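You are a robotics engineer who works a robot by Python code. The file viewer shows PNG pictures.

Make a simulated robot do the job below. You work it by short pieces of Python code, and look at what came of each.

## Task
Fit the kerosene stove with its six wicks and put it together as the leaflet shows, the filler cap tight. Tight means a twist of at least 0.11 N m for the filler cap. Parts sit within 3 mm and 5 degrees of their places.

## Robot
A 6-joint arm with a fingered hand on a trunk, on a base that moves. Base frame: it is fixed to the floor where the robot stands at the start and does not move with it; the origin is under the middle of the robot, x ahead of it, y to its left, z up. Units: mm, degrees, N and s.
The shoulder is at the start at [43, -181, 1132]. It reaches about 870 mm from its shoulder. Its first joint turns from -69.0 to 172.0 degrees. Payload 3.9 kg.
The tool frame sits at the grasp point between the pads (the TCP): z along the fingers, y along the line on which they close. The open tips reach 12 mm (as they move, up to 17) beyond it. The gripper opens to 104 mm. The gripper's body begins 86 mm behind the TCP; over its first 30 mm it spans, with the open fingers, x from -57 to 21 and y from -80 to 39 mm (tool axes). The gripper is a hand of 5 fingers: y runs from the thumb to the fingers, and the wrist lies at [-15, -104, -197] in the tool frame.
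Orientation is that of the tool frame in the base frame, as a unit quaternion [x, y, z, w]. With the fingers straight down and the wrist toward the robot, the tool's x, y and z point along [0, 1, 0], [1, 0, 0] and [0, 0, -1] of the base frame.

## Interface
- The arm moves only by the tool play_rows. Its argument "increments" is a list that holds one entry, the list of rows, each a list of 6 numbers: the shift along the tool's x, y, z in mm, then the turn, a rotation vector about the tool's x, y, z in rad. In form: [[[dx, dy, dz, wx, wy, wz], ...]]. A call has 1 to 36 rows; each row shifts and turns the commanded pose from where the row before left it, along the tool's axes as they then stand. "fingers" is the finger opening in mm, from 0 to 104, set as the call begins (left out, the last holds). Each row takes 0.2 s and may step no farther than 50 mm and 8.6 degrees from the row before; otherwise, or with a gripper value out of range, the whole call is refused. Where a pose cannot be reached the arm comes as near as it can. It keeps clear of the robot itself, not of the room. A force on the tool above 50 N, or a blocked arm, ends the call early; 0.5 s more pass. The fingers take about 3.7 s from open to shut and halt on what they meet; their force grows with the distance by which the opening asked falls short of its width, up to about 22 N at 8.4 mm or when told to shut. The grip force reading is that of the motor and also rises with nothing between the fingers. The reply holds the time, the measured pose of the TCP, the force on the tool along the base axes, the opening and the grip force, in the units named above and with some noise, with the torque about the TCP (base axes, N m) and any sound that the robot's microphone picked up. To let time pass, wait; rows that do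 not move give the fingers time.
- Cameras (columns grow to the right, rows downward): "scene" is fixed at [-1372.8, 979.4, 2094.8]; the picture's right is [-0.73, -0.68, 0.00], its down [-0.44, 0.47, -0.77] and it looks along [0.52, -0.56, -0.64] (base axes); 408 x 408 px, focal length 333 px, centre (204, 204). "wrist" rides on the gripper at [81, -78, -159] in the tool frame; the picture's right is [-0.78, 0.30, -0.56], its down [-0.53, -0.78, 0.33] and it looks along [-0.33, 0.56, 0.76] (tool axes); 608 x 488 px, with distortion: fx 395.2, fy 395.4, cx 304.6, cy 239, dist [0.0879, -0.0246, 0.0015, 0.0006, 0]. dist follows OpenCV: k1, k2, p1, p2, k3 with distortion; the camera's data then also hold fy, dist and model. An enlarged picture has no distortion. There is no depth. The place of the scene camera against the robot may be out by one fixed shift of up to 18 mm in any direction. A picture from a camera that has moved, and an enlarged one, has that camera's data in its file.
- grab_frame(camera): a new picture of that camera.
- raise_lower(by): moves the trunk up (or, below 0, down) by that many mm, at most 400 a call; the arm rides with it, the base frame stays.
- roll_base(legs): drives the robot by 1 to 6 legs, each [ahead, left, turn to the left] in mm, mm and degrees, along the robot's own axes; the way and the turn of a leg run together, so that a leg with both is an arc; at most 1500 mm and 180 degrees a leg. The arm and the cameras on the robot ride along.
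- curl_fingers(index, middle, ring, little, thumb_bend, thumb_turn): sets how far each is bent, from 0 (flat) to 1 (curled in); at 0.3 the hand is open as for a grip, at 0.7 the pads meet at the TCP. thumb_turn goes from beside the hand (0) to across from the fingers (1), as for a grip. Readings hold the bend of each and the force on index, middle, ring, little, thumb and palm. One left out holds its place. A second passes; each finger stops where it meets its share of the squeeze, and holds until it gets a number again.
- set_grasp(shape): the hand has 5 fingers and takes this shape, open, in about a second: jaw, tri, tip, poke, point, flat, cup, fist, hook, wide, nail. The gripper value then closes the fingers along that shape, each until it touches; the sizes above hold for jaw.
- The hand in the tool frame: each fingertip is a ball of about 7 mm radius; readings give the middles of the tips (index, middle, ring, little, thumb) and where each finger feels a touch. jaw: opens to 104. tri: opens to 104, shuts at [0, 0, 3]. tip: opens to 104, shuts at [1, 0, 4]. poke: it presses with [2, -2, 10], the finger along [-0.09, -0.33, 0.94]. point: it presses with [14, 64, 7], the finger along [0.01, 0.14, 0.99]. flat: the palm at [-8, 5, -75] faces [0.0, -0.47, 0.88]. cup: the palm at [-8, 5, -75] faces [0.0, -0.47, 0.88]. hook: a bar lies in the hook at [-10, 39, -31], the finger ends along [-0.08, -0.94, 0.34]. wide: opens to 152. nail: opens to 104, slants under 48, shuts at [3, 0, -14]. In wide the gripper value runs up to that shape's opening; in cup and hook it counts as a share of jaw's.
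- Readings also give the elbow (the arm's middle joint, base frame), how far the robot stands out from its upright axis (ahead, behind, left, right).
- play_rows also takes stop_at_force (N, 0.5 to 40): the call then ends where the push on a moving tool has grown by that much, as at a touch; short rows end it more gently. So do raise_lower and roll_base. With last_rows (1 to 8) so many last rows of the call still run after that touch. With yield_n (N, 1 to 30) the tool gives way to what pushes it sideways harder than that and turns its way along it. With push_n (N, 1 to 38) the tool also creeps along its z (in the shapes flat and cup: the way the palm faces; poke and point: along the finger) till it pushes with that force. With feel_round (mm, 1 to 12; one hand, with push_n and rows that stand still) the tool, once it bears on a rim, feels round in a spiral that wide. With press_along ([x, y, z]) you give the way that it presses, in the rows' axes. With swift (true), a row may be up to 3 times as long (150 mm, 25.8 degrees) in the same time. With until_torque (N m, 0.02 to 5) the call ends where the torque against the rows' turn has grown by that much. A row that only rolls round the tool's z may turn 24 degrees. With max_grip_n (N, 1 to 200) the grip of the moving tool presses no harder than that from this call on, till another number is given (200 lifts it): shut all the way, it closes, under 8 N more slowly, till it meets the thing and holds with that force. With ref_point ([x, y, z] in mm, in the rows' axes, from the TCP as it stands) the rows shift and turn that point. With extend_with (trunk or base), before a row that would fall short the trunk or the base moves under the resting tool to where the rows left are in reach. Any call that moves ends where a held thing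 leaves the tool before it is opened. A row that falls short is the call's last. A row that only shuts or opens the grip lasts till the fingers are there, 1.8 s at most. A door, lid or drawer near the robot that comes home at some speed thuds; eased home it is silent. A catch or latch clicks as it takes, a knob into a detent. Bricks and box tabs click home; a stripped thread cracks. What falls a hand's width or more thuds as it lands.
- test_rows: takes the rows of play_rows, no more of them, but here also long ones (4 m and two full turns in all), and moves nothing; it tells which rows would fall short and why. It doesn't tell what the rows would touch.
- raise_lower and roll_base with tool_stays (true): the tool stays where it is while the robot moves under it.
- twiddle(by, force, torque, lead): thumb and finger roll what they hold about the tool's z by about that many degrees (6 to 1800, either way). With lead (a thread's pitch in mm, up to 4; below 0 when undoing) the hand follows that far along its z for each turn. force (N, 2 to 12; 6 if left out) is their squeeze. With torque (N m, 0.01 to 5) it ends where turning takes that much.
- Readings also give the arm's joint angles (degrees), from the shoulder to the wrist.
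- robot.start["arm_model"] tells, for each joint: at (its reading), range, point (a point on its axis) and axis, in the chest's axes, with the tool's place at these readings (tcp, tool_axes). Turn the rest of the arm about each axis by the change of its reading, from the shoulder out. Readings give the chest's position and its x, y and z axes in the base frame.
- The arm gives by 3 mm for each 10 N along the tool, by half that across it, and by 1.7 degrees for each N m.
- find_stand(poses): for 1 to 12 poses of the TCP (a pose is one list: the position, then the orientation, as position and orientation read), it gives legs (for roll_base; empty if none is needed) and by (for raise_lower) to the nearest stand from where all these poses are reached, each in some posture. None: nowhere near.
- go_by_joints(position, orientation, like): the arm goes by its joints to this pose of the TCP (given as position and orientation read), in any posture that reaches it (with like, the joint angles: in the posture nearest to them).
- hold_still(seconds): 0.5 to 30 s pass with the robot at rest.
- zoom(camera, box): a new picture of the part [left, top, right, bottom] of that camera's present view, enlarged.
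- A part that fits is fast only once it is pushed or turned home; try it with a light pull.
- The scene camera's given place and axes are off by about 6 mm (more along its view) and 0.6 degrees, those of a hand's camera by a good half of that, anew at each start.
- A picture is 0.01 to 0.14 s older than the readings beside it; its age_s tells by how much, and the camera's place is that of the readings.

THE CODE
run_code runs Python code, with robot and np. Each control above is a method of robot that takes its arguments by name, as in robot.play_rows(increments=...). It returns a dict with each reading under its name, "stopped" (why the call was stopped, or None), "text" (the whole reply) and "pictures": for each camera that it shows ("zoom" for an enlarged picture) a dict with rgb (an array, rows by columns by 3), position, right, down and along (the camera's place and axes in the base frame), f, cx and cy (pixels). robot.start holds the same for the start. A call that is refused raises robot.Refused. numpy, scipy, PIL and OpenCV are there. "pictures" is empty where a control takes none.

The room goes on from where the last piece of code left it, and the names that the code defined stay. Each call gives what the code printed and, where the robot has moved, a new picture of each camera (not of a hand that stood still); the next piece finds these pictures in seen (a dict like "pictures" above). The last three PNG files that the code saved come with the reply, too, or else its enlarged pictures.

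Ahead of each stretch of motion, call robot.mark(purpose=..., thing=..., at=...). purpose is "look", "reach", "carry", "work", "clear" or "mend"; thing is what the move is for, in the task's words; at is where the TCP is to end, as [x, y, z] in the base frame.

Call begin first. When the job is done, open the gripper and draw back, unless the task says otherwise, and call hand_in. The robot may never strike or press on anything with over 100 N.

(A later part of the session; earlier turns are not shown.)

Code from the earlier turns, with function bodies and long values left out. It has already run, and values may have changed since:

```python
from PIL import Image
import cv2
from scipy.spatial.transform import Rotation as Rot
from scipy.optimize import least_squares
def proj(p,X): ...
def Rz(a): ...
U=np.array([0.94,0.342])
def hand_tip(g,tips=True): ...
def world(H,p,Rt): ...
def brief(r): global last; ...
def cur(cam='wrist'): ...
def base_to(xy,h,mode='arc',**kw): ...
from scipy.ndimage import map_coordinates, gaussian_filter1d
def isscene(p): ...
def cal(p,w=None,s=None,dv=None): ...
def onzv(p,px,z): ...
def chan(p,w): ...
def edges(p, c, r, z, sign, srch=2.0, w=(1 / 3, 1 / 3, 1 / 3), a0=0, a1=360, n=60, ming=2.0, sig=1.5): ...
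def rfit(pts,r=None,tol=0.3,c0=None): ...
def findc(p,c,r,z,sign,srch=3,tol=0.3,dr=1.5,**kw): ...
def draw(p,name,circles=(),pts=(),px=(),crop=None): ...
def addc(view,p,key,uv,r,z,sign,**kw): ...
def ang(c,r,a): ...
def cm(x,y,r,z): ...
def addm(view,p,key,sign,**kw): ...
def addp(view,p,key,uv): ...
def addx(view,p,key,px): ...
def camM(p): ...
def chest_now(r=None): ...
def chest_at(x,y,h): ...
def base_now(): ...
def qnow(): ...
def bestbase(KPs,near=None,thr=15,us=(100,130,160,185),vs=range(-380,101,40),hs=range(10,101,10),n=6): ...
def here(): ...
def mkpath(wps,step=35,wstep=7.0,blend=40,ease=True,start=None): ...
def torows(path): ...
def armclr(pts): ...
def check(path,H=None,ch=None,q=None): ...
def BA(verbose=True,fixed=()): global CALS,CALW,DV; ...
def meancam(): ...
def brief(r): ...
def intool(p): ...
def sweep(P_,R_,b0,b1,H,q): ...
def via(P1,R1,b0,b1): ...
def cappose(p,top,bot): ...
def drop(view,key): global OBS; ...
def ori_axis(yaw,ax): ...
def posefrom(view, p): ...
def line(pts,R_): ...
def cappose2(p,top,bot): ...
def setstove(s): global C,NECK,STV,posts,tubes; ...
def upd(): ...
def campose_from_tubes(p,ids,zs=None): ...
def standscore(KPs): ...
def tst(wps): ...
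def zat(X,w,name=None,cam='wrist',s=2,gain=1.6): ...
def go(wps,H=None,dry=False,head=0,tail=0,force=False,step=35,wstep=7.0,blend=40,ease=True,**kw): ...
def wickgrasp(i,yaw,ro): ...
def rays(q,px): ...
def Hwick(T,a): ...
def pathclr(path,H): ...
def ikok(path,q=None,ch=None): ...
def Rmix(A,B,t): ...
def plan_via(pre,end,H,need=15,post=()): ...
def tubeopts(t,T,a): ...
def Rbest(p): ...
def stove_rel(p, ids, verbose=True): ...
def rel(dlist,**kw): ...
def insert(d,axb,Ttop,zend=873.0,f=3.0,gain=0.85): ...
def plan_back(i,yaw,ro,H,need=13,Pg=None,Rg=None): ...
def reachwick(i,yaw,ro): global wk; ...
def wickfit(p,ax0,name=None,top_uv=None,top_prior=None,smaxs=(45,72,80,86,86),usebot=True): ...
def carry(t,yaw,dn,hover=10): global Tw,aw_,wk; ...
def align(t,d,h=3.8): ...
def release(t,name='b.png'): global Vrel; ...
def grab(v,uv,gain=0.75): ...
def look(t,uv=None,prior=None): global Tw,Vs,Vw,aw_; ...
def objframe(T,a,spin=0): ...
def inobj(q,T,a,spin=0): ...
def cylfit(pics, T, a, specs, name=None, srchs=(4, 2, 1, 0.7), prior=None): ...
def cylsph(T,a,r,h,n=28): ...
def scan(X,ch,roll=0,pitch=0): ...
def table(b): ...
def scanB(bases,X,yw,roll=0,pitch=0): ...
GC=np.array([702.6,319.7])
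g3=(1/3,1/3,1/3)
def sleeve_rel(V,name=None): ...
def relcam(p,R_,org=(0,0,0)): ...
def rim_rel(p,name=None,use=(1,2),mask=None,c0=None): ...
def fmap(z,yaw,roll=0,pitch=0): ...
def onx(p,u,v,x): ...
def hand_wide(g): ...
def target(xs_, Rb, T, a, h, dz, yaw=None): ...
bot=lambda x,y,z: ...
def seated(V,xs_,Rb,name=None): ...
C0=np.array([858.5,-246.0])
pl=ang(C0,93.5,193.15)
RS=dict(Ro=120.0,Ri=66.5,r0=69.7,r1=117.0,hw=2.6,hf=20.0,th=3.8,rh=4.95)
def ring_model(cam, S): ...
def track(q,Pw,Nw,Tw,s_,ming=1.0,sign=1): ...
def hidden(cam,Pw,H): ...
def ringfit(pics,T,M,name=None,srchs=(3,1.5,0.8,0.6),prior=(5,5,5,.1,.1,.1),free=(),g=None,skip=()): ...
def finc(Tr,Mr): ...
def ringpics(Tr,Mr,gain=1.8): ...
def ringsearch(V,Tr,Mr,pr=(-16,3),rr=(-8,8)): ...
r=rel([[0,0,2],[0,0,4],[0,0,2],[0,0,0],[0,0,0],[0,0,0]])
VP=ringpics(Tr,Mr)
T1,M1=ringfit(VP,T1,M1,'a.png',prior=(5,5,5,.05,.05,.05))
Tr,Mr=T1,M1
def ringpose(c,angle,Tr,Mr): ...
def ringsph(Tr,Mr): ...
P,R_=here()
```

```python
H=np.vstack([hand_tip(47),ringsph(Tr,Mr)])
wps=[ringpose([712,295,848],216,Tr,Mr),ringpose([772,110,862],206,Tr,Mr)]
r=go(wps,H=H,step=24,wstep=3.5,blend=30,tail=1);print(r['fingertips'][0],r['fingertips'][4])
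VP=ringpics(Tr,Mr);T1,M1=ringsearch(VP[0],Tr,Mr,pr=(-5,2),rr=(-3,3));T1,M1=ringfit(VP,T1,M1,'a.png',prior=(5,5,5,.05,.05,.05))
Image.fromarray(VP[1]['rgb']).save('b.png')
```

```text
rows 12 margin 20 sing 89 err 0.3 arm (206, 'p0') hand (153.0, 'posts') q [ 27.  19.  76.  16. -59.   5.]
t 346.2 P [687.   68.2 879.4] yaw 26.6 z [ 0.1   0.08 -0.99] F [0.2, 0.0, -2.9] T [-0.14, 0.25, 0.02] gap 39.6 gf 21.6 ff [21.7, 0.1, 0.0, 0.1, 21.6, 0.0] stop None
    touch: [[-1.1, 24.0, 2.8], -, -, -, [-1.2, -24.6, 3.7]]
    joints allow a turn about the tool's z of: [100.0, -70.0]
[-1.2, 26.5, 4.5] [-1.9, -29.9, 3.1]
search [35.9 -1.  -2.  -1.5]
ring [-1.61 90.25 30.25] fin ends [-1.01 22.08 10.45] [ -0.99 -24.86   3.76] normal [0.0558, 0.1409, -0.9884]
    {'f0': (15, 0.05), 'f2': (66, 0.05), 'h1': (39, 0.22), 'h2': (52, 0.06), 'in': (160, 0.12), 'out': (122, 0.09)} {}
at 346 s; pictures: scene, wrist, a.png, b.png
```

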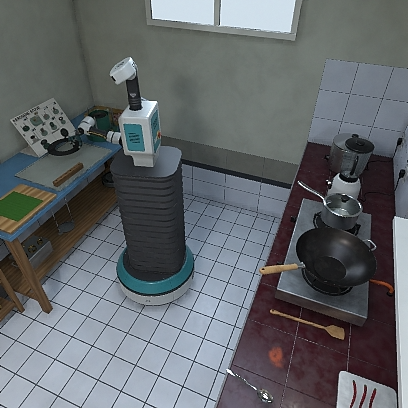

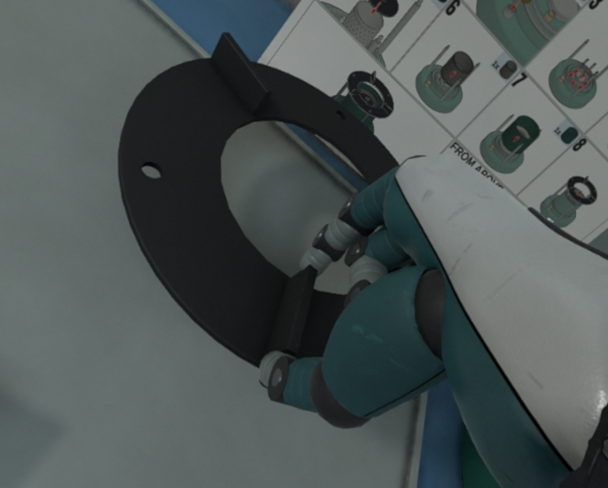

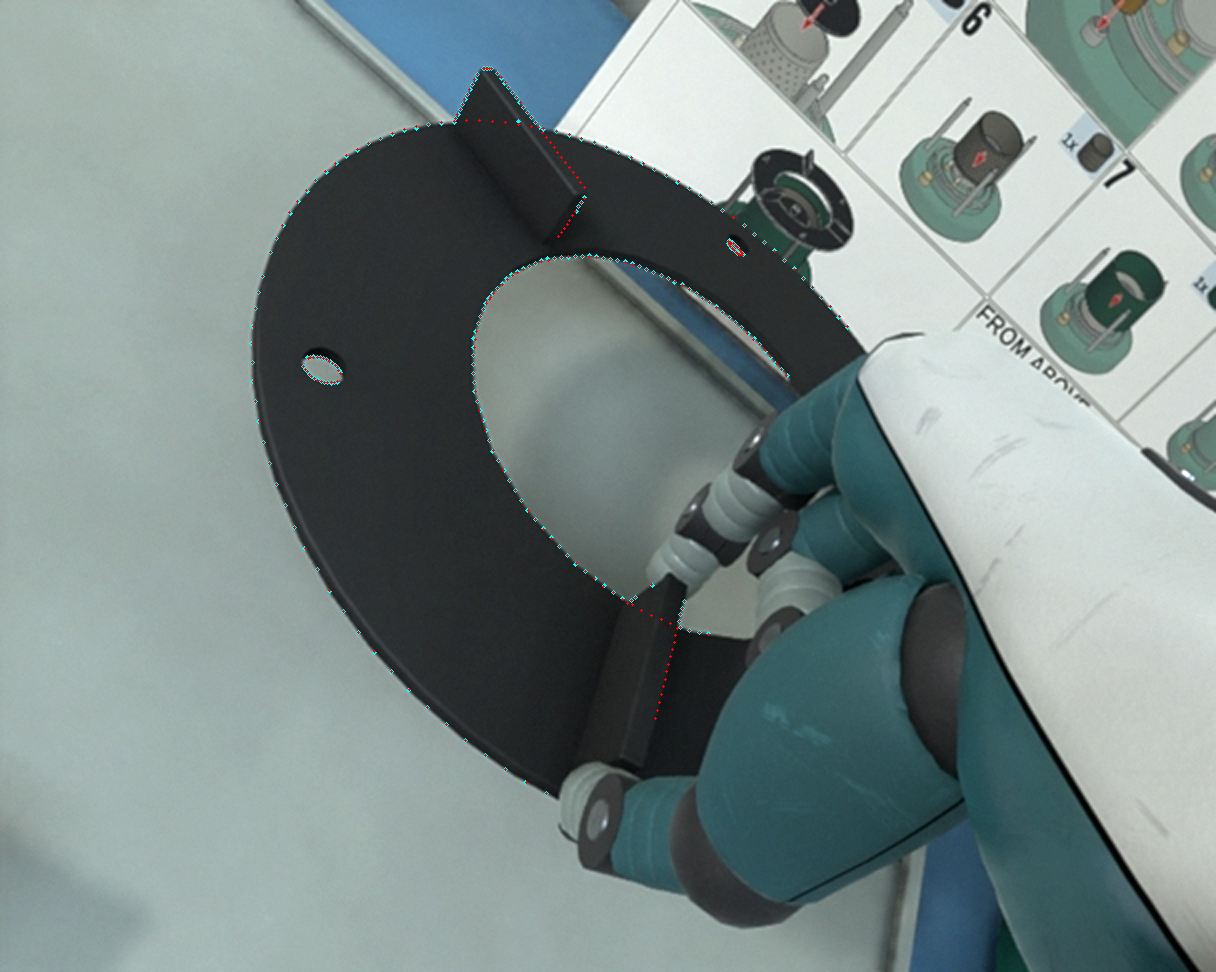

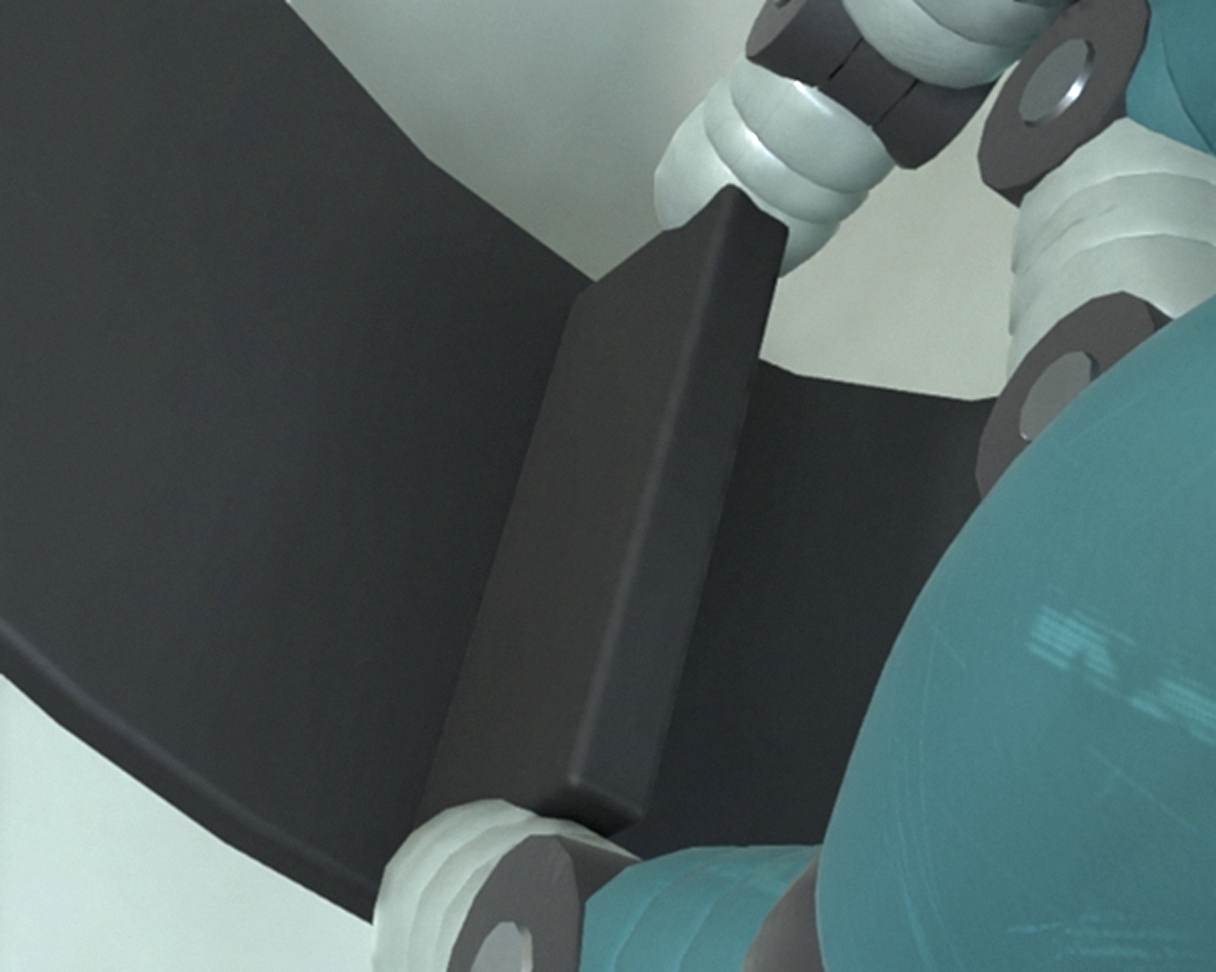

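```python
def extrap(T0,M0,T1,M1,f):
    w=Rot.from_matrix(M1@M0.T).as_rotvec();return T1+(T1-T0)*f,Rot.from_rotvec(w*f).as_matrix()@M1
HIST=[(343.4,Tr,Mr),(346.2,T1,M1)]
Tp,Mp=extrap(Tr,Mr,T1,M1,1.1);Tr,Mr=T1,M1
H=np.vstack([hand_tip(47),ringsph(Tp,Mp)])
wps=[ringpose([812,25,1015],200,Tp,Mp),ringpose([854,-222,1018],193.15,Tp,Mp),ringpose([*C0,998],193.15,Tp,Mp)];bl=[55,18,0,0]
path=mkpath(wps,step=28,wstep=3.5,blend=bl);pc=pathclr(path,H);print(pc.round(),ikok(path))
assert pc[:-2].min()>18 and ikok(path)>5
r=go(wps,H=H,step=28,wstep=3.5,blend=bl,tail=1);print(r['fingertips'][0],r['fingertips'][4])
VP=ringpics(Tp,Mp);VS=zat([*C0,950],260,'b.png',gain=2.0)
T1,M1=ringsearch(VP[0],Tp,Mp,pr=(-3,3),rr=(-3,3));T1,M1=ringfit(VP,T1,M1,'a.png',prior=(5,5,5,.05,.05,.05))
HIST.append((r['t'],T1,M1))
Rb=Rbest(VP[0]);P,R_=here()
for k in range(3):
    h=P+Rb@(T1+M1@[*ang(np.zeros(2),105,60+120*k),-3.6]);print('hole',k,h-np.r_[ang(C0,105,193.15+60+120*k),981.3])
S9=zat([*C0,960],55,'c.png',cam='scene')
```

```text
[152. 148. 139. 126. 113. 100.  86.  68.  48.  31.  24.  24.  25.  25.  26.  26.  22.  12.   6.] 11.125997436840395
rows 18 margin 43 sing 45 err 0.2 arm (205, 'p0') hand (6.0, 'posts') q [ 22.  65.  65.  63. -53.   1.]
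t 350.6 P [ 768.2 -265.1 1017. ] yaw 11.9 z [ 0.14  0.12 -0.98] F [-0.7, 0.0, -3.1] T [-0.07, 0.29, 0.01] gap 39.6 gf 22.1 ff [21.5, 0.1, 0.0, 0.1, 21.7, 0.0] stop None
    touch: [[-0.4, 23.7, 3.2], -, -, -, [-2.5, -25.0, 2.8]]
    joints allow a turn about the tool's z of: [100.0, -30.0]
[-1.2, 26.5, 4.5] [-1.9, -29.9, 3.1]
search [22.4  0.5  0.5  0. ]
ring [-2.19 90.03 31.25] fin ends [-1.21 22.01 10.96] [ -1.01 -24.88   3.92] normal [0.0669, 0.1483, -0.9867]
    {'f0': (7, 0.08), 'f2': (57, 0.07), 'h1': (43, 0.16), 'h2': (52, 0.06), 'in': (112, 0.1), 'out': (118, 0.07)} {}
hole 0 [ 0.1   1.29 13.04]
hole 1 [ 1.75 -0.53 16.43]
hole 2 [ 2.47  1.79 16.7 ]
at 351 s; pictures: scene, wrist, b.png, a.png, c.png
```

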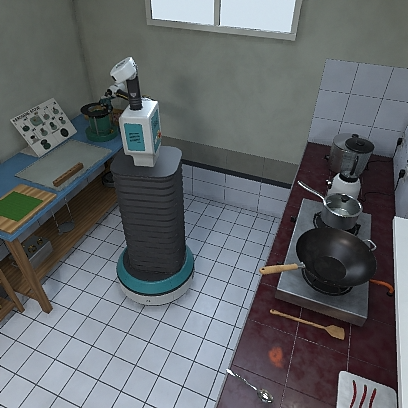

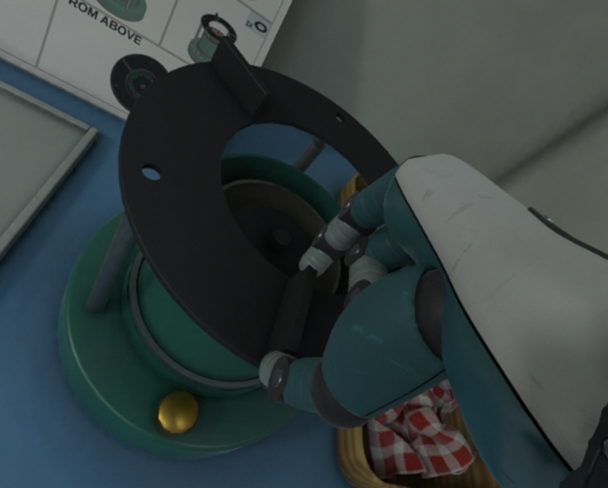

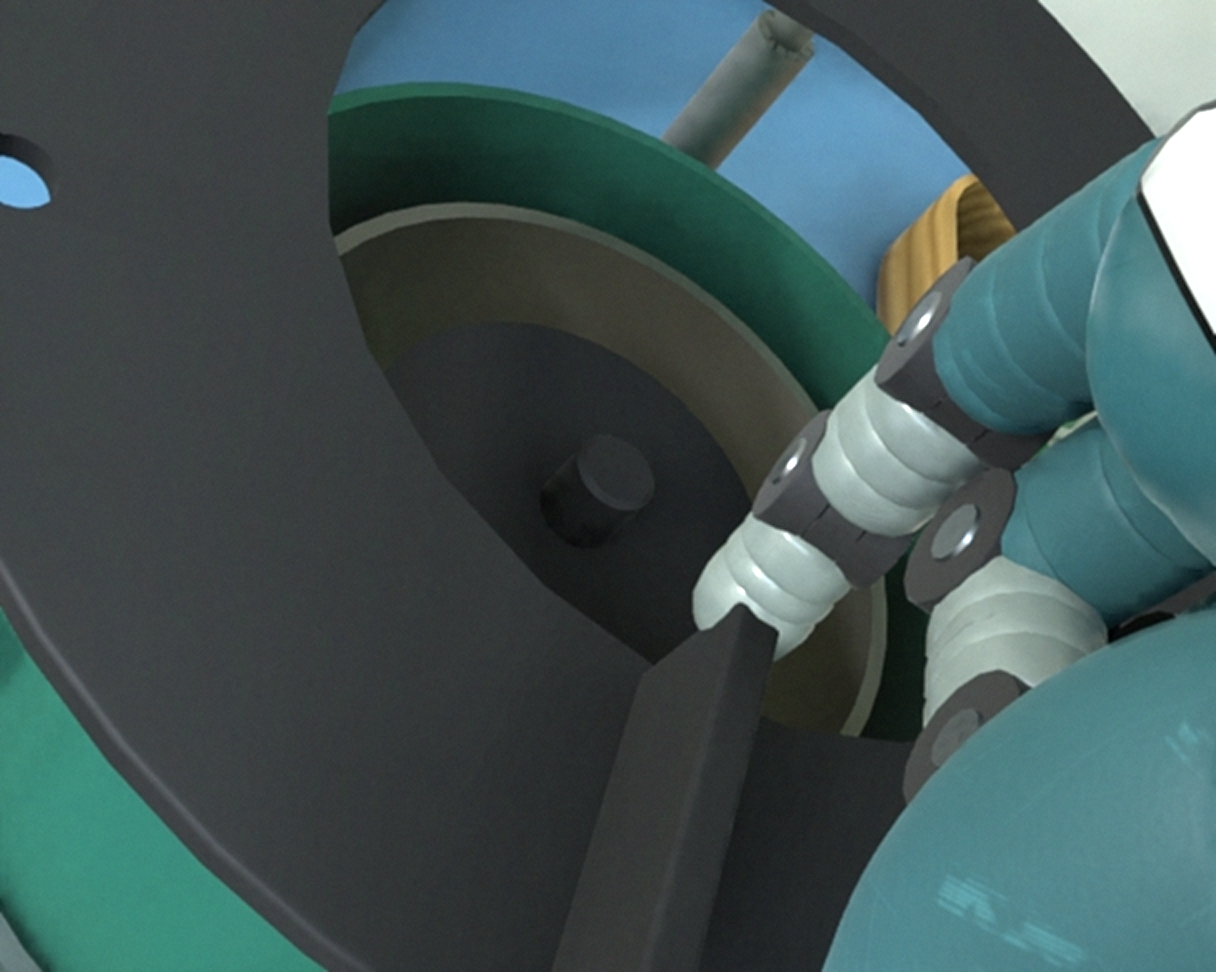

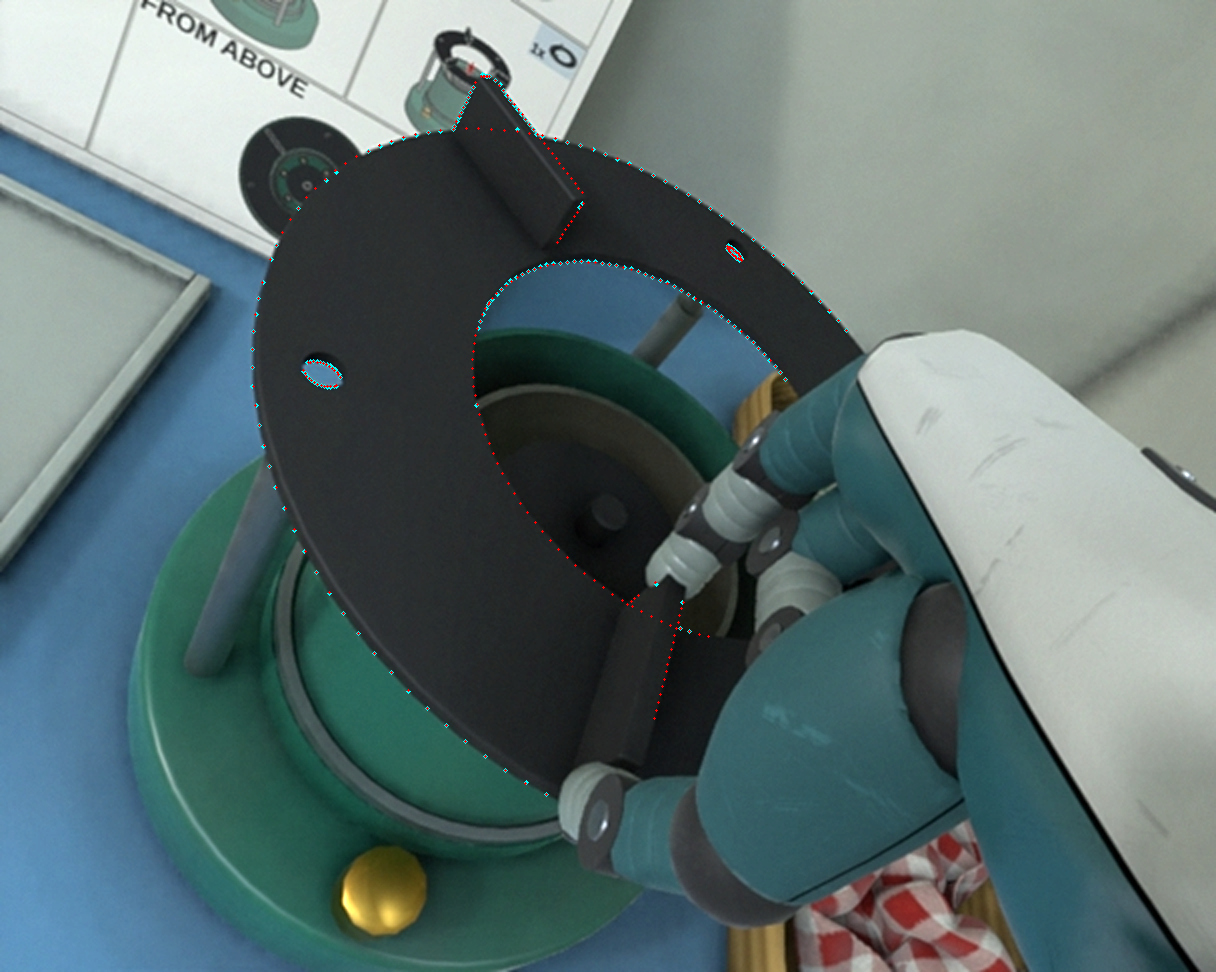

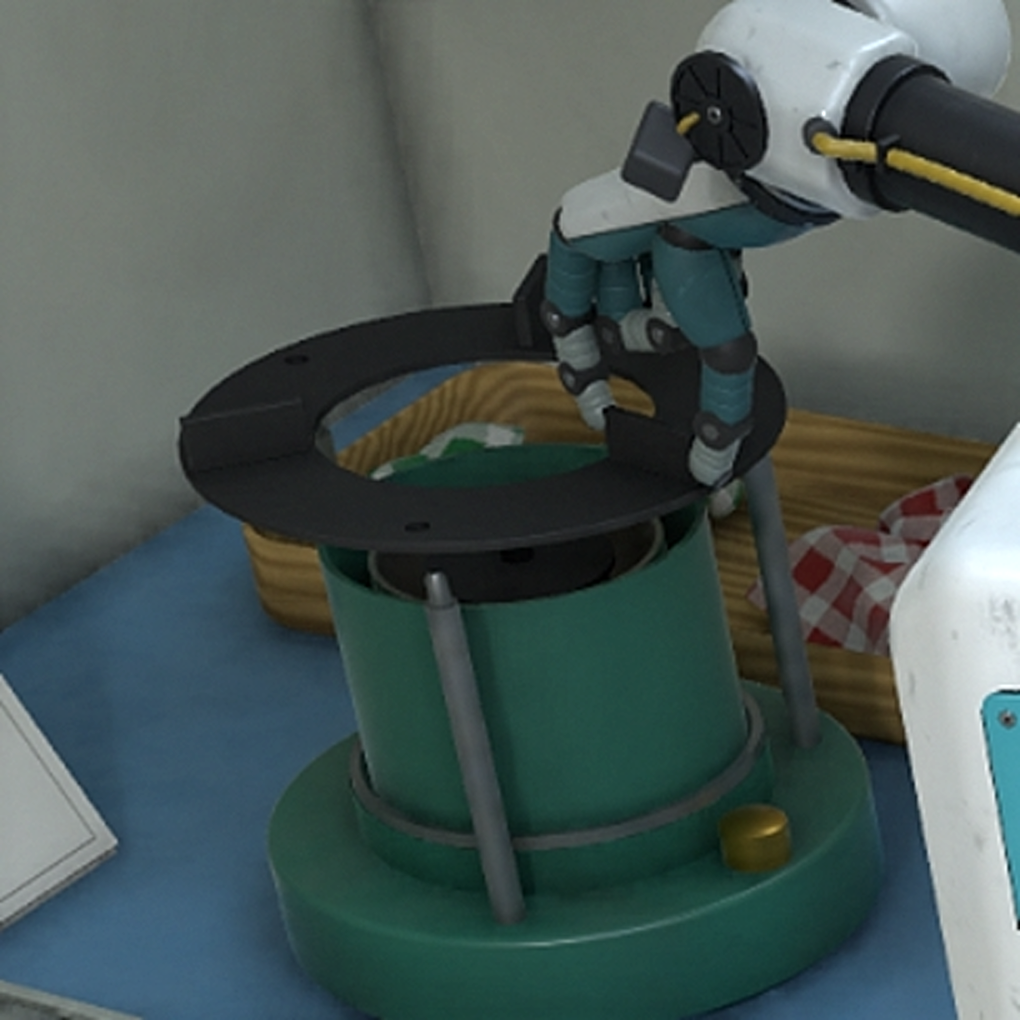

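```python
def stove_fit(pics,Tr,Mr,name=None):
    R_=Rbest(pics[0]);P_=(here()[0]+pics[0]['position']-R_@meancam()[0])/2;ws=[relcam(p,R_) for p in pics];cam=ws[0]['position']
    x=np.r_[C0-P_[:2],-P_[2],193.15,6.3,0,0];x0=x.copy();rob=lambda e:np.sign(e)*np.sqrt(np.log1p(e*e))
    H=hand_tip(last['finger_gap']);H=H[H[:,0]<40];H=np.c_[H[:,:3]@R_.T,H[:,3]];az=np.degrees(np.arctan2(*(cam[:2]-x[:2])[::-1]))
    def mod(x):
        L=[]
        for k in(1,2):
            c=ang(np.zeros(2),105,x[3]+60+120*k);v=ang(x0[:2],105,x0[3]+60+120*k)-cam[:2];v/=np.linalg.norm(v)
            for s in(1,-1):
                n=s*np.array([-v[1],v[0]]);L+=[([*(c+n*x[4]),z],[*n,0],[0,0,1],'p%d'%k) for z in np.arange(838 if k==2 else 925,964,3)]
        for r_,z,o,a0,a1,g in((77.8,954.4,(-.95,-.16),110,250,'drum'),(56.3,944.7,(-.73,.1),80,280,'outer'),(59.4,944.7,(-.73,.1),80,280,'outer'),(80.65,855.4,(0,0),-55,55,'rim')):
            for a in np.arange(a0,a1,2.5):
                e=ang(np.zeros(2),1,az+a);L.append(([*(e*r_+o),z],[*e,0],[-e[1],e[0],0],g))
        Pn,N,T=[np.array([l[i] for l in L],float) for i in range(3)]
        Pn[:,:2]+=np.outer(Pn[:,2]-975,x[5:7]);Pn[:,2]-=Pn[:,:2]@x[5:7]
        return Pn+x[:3],N,T,np.array([l[3] for l in L])
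    def behind(Pw):
        c=Mr.T@(R_.T@cam-Tr);p=(Pw@R_-Tr)@Mr;t=(c[2]+2)/(c[2]-p[:,2]);rho=np.linalg.norm(c[:2]+(p[:,:2]-c[:2])*t[:,None],axis=1);return (rho>62)&(rho<124)
    for s_ in(1.4,0.8,0.6):
        Pw,N,T,tag=mod(x);ok=np.where(~hidden(cam,Pw,H)&~behind(Pw))[0];ob=[]
        for w in ws:
            o=track(w,Pw[ok],N[ok],T[ok],s_,sign=0,ming=1.2)
            if len(o):ob.append((w,ok[o[:,0].astype(int)],o))
        def f(x,raw=False):
            Pw=mod(x)[0];e=np.concatenate([((proj(w,Pw[i])-o[:,1:3])*o[:,3:5]).sum(1)/o[:,5] for w,i,o in ob])
            return e if raw else np.r_[0.4*rob(e/(0.25*s_)),(x-x0)/[1,1,.5,.3,.5,.003,.003]]
        x=least_squares(f,x,x_scale=[1,1,1,1,1,.01,.01],max_nfev=20).x
    e=f(x,True);tg=np.concatenate([tag[i] for w,i,o in ob])
    print('stove',x[:3]+P_,'ang %.2f rp %.2f'%(x[3],x[4]),x[5:].round(4).tolist(),{k:(int((tg==k).sum()),round(float(np.median(np.abs(e[tg==k]))),2)) for k in map(str,np.unique(tg))})
    if name:
        im=draw(ob[0][0],None,px=ob[0][2][:,1:3])
        for u in proj(ob[0][0],mod(x)[0][ok]): cv2.circle(im,(int(u[0]),int(u[1])),1,(255,0,0),-1)
        Image.fromarray(im).save(name)
    for k in range(3): print('  hole',k,R_@(Tr+Mr@[*ang(np.zeros(2),105,60+120*k),-3.6])-np.r_[ang(x[:2],105,x[3]+60+120*k),981.3+x[2]])
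    return x,R_
Tr,Mr=T1,M1
VS2=zat([*ang(C0,95,155),870],230,None,gain=2.0)
xf,Rb=stove_fit([VP[0],VS,VS2],Tr,Mr,'a.png')
```

```text
stove [ 859.45 -245.99    0.22] ang 193.14 rp 6.57 [-0.0032, -0.0015] {'drum': (58, 0.07), 'outer': (154, 0.1), 'p1': (37, 0.21), 'p2': (113, 0.07), 'rim': (89, 0.07)}
  hole 0 [-0.76  1.53 12.88]
  hole 1 [ 0.86 -0.26 16.28]
  hole 2 [ 1.57  2.02 16.54]
at 351 s; pictures: a.png
```

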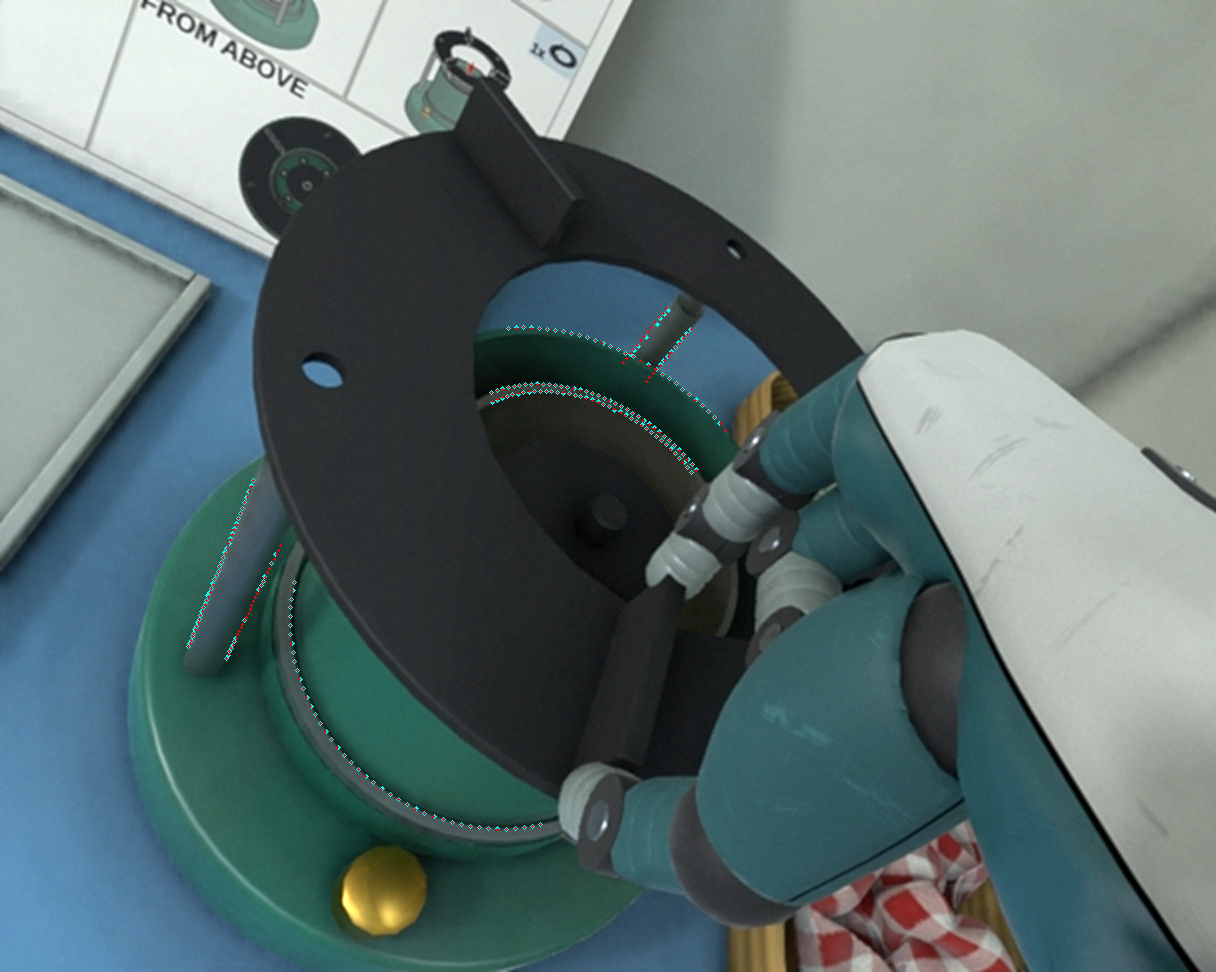

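```python
def ring_target(xf,Rb,Tr,Mr,dz):
    P,R_=here();R2=Rz(xf[3])@Mr.T
    return P+np.r_[xf[:2],981.3+3.6+dz+xf[2]]-R2@Tr,R2@Rb.T@R_
end=ring_target(xf,Rb,Tr,Mr,2.2);P,R_=here();d=end[0]-P;print(d)
rows=torows([(P,R_)]+[(P+d*[min(1,f*1.6),min(1,f*1.6),f],Rmix(R_,end[1],min(1,f*1.6))) for f in(.25,.6,.88,1,1)])
r=brief(robot.play_rows(increments=[rows],stop_at_force=2.5))
VP=ringpics(Tr,Mr);VS=zat([*C0,950],260,None,gain=2.0);VS2=zat([*ang(C0,95,155),870],230,None,gain=2.0)
Tr,Mr=ringfit(VP,Tr,Mr,None,srchs=(1.5,.8,.6),prior=(3,3,3,.03,.03,.03))
xf,Rb=stove_fit([VP[0],VS,VS2],Tr,Mr,'a.png')
Image.fromarray(VP[2]['rgb']).save('b.png')
S9=zat([*C0,960],55,'c.png',cam='scene')
```

```text
[ -0.18  -1.84 -12.11]
t 352.0 P [ 767.  -267.2 1005.3] yaw 12.6 z [ 0.13  0.1  -0.99] F [-0.4, -0.1, -2.6] T [-0.07, 0.27, 0.0] gap 39.6 gf 22.3 ff [21.6, 0.0, 0.1, 0.0, 21.6, 0.0] stop None
    touch: [[-0.9, 23.2, 3.5], -, -, -, [-0.9, -25.1, 2.4]]
    joints allow a turn about the tool's z of: [90.0, -20.0]
ring [-2.61 91.12 32.82] fin ends [-4.41 23.02 12.86] [ -5.94 -23.89   6.06] normal [0.0465, 0.1417, -0.9888]
    {'f0': (3, 2.33), 'f2': (54, 0.35), 'h1': (12, 0.49), 'h2': (6, 0.39), 'in': (92, 0.11), 'out': (119, 0.07)} {}
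stove [ 858.53 -245.77    0.21] ang 193.15 rp 6.58 [-0.0029, -0.0018] {'drum': (62, 0.06), 'outer': (147, 0.09), 'p1': (26, 0.22), 'p2': (109, 0.07), 'rim': (84, 0.07)}
  hole 0 [ 4.51 -1.76 -1.28]
  hole 1 [0.45 2.39 2.05]
  hole 2 [-1.15 -3.22  2.68]
at 352 s; pictures: scene, wrist, a.png, b.png, c.png
```

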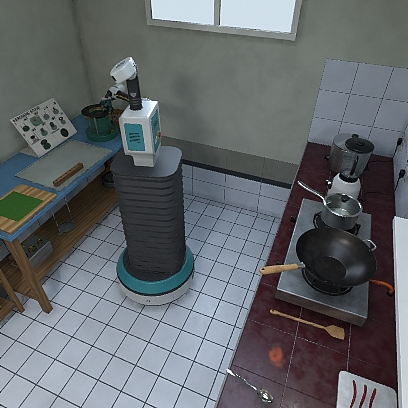

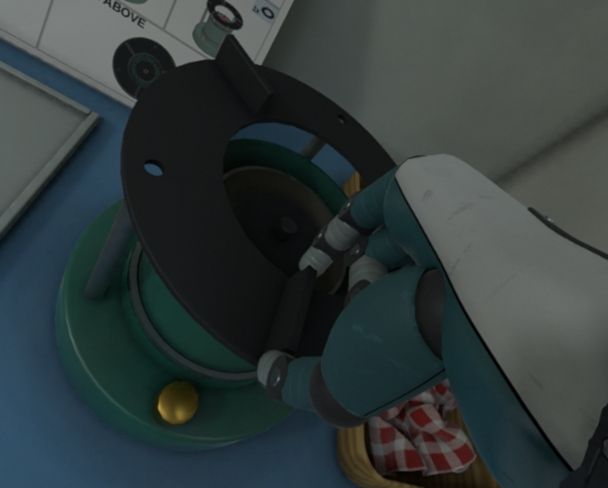

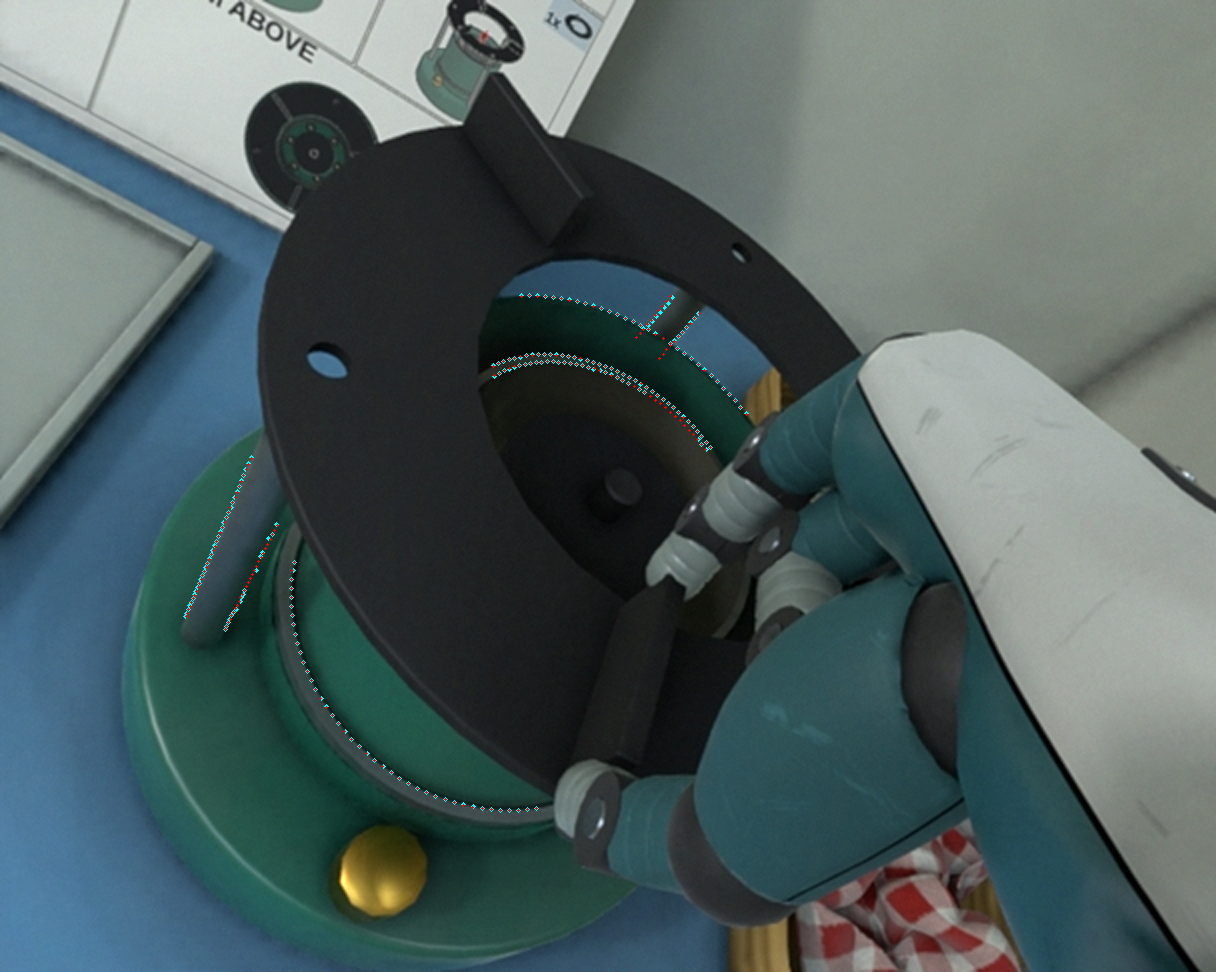

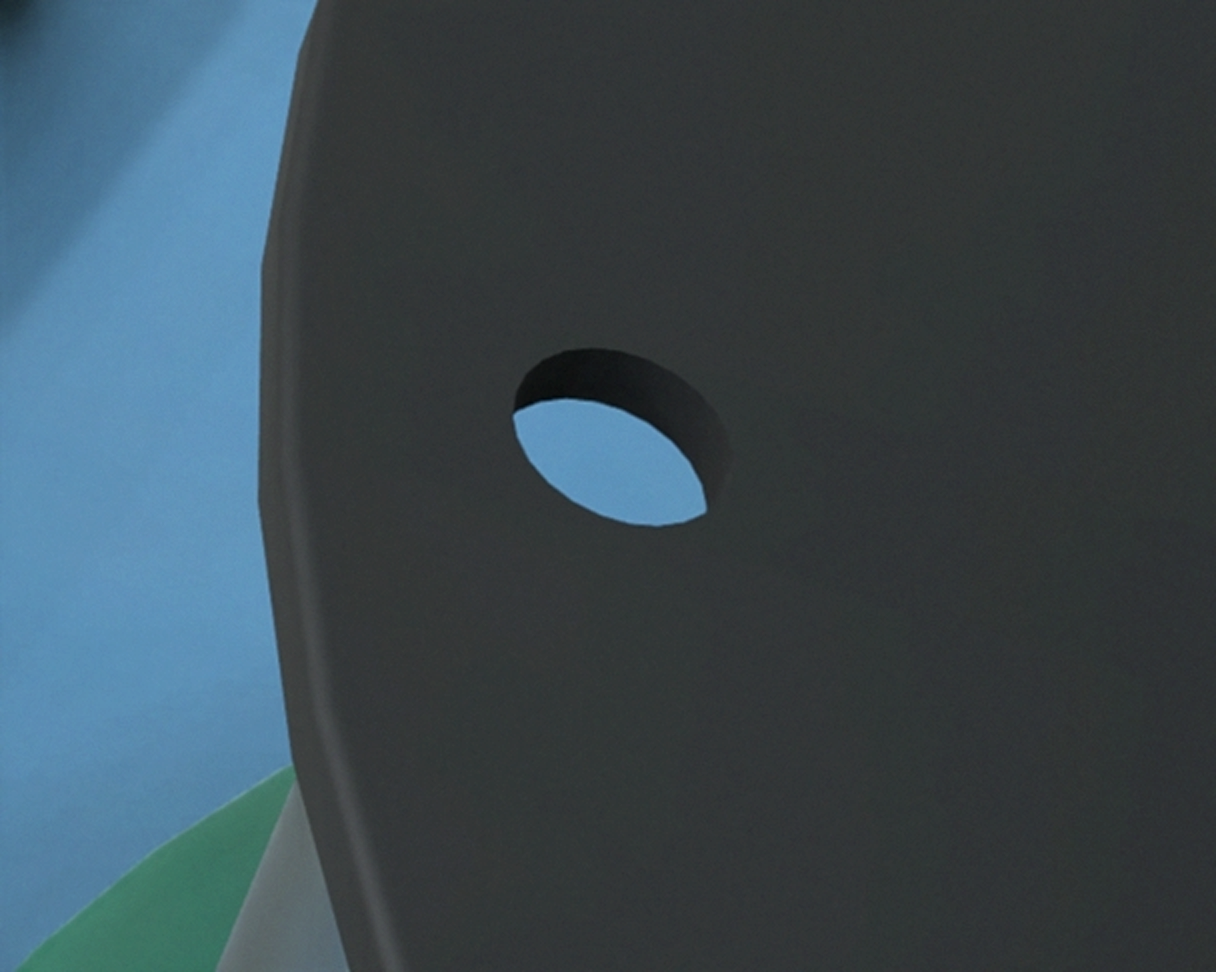

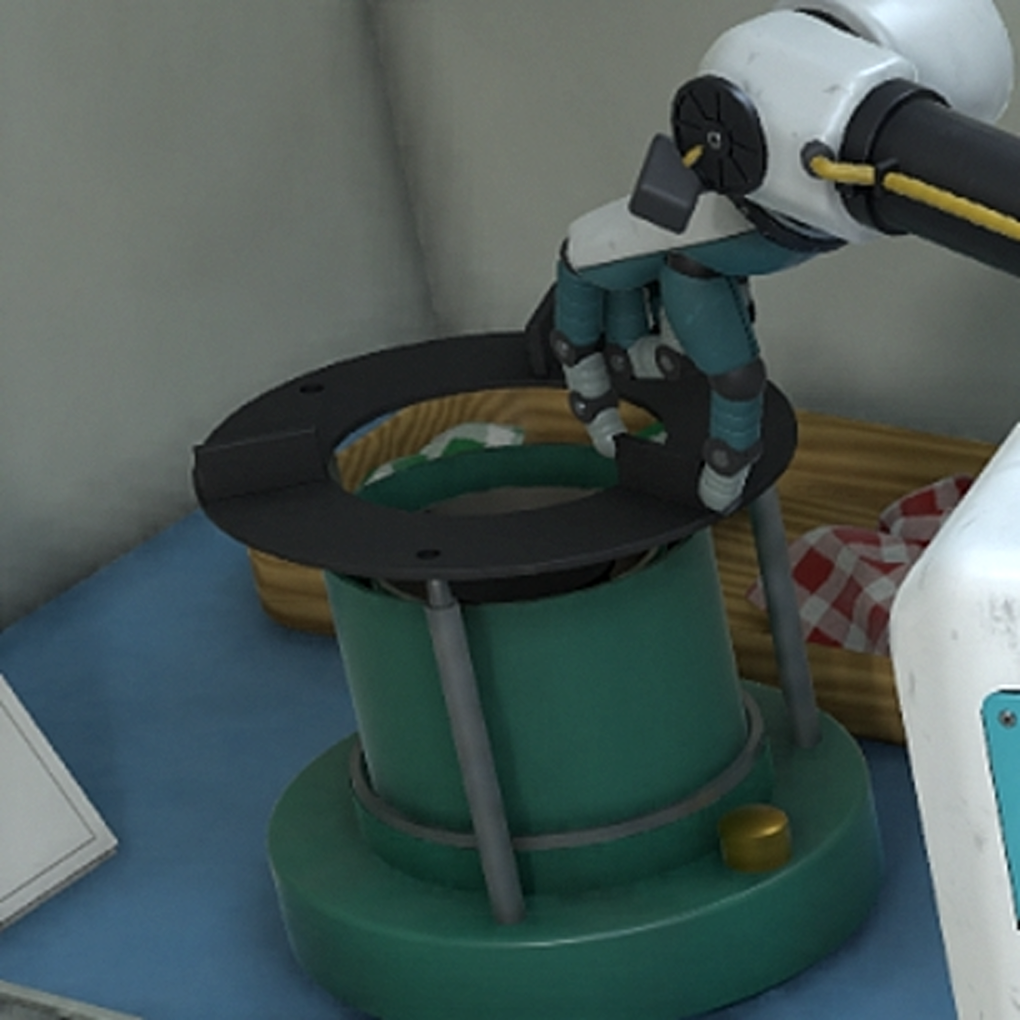

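```python
_,Tr,Mr=HIST[-1]
def remeasure(Tr,Mr,new=True):
    global VP,VS,VS2
    if new: VP=ringpics(Tr,Mr);VS=zat([*C0,950],260,None,gain=2.0);VS2=zat([*ang(C0,95,155),870],230,None,gain=2.0)
    Tr,Mr=ringsearch(VP[0],Tr,Mr,pr=(-2,3.1),rr=(-3.5,3.6));Tr,Mr=ringfit(VP,Tr,Mr,'a.png',prior=(2,2,2,.05,.05,.05))
    xf,Rb=stove_fit([VP[0],VS,VS2],Tr,Mr);return Tr,Mr,xf,Rb
Tr,Mr,xf,Rb=remeasure(Tr,Mr,False)
```

```text
search [20.4  0.   1.   0. ]
ring [-2.8  90.13 31.3 ] fin ends [-0.95 22.11 11.05] [ -0.   -24.78   4.05] normal [0.044, 0.1483, -0.988]
    {'f0': (7, 0.09), 'f2': (57, 0.05), 'h1': (44, 0.17), 'h2': (52, 0.07), 'in': (95, 0.1), 'out': (118, 0.06)} {}
stove [ 858.53 -245.77    0.21] ang 193.15 rp 6.58 [-0.003, -0.0018] {'drum': (60, 0.06), 'outer': (147, 0.09), 'p1': (26, 0.22), 'p2': (109, 0.07), 'rim': (84, 0.07)}
  hole 0 [-1.86 -0.76  0.21]
  hole 1 [ 0.58 -3.44  2.57]
  hole 2 [ 1.67 -0.03  4.69]
at 352 s; pictures: a.png
```

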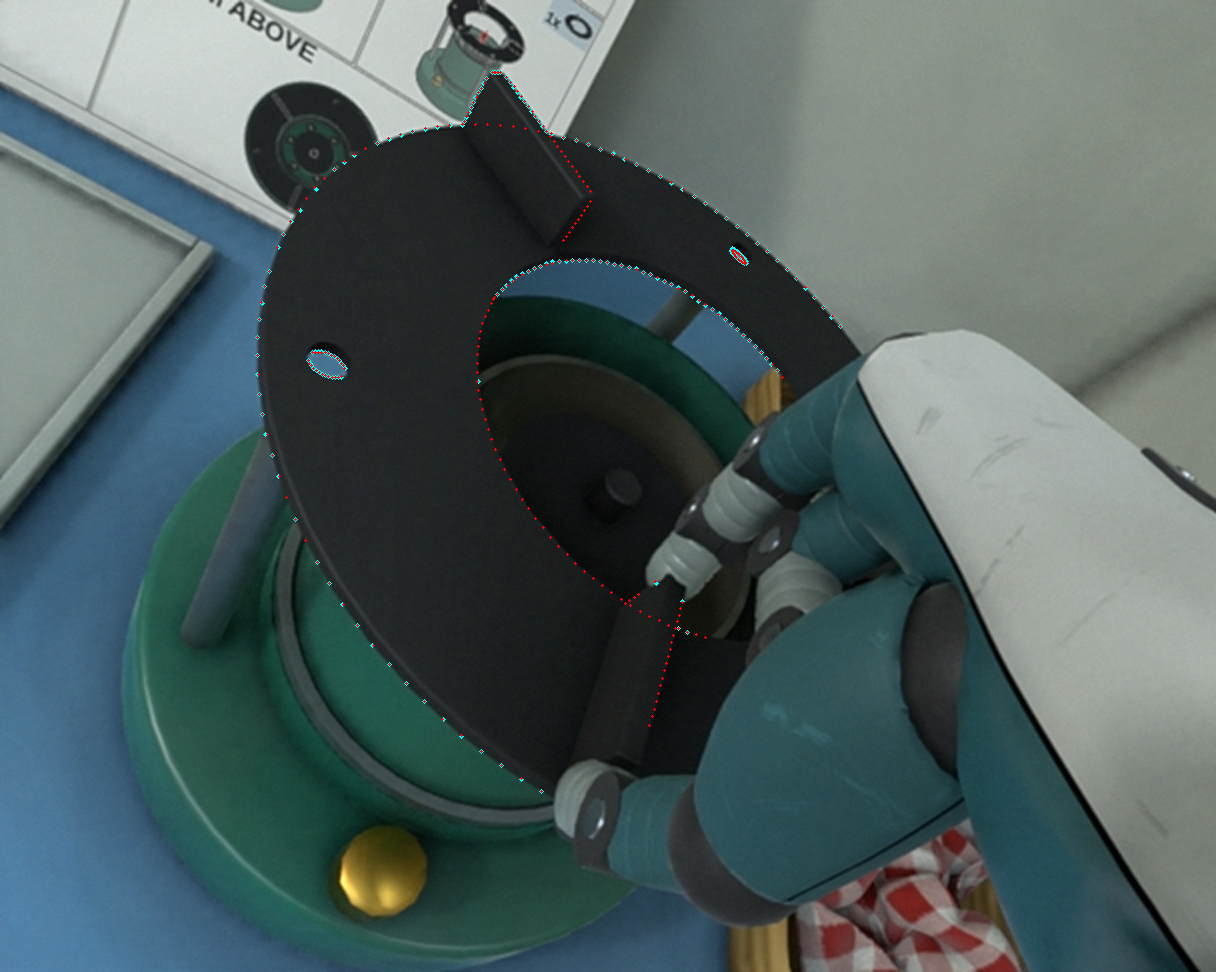

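```python
Ta,Ma=extrap(HIST[-1][1],HIST[-1][2],Tr,Mr,-0.3);HIST.append((last['t'],Tr,Mr))
end=ring_target(xf,Rb,Ta,Ma,-1.0);P,R_=here();d=end[0]-P;print(d)
rows=torows([(P,R_)]+[(P+d*[g,g,f],Rmix(R_,end[1],g)) for g,f in((.25,0),(.7,0),(1,.15),(1,.6),(1,1),(1,1))])
r=brief(robot.play_rows(increments=[rows],stop_at_force=2.5))
Tr,Mr,xf,Rb=remeasure(Tr,Mr)
Image.fromarray(VP[2]['rgb']).save('b.png')
S9=zat([*C0,960],55,'c.png',cam='scene')
```

```text
[ 0.18  0.25 -3.43]
t 353.4 P [ 766.7 -266.5 1000.8] yaw 13.5 z [ 0.13  0.08 -0.99] F [-0.3, -0.5, -3.0] T [-0.06, 0.28, 0.0] gap 39.6 gf 21.9 ff [21.7, 0.0, 0.0, 0.0, 21.7, 0.1] stop None
    touch: [[-1.2, 23.7, 3.3], -, -, -, [-1.0, -25.0, 3.0]]
    joints allow a turn about the tool's z of: [100.0, -20.0]
search [19.6  0.  -0.5 -0.8]
ring [-2.8  89.98 31.28] fin ends [-0.82 22.   10.89] [  0.18 -24.87   3.8 ] normal [0.0479, 0.1504, -0.9875]
    {'f0': (5, 0.13), 'f2': (58, 0.05), 'h1': (36, 0.18), 'h2': (44, 0.1), 'in': (90, 0.13), 'out': (119, 0.07)} {}
stove [ 858.61 -246.27    0.46] ang 193.16 rp 6.59 [-0.003, -0.0014] {'drum': (59, 0.07), 'outer': (151, 0.09), 'p1': (19, 0.26), 'p2': (97, 0.08), 'rim': (78, 0.07)}
  hole 0 [-1.16  0.37 -2.26]
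  hole 1 [-0.12 -0.76 -3.14]
  hole 2 [ 0.34  0.71 -1.95]
at 353 s; pictures: scene, wrist, a.png, b.png, c.png
```

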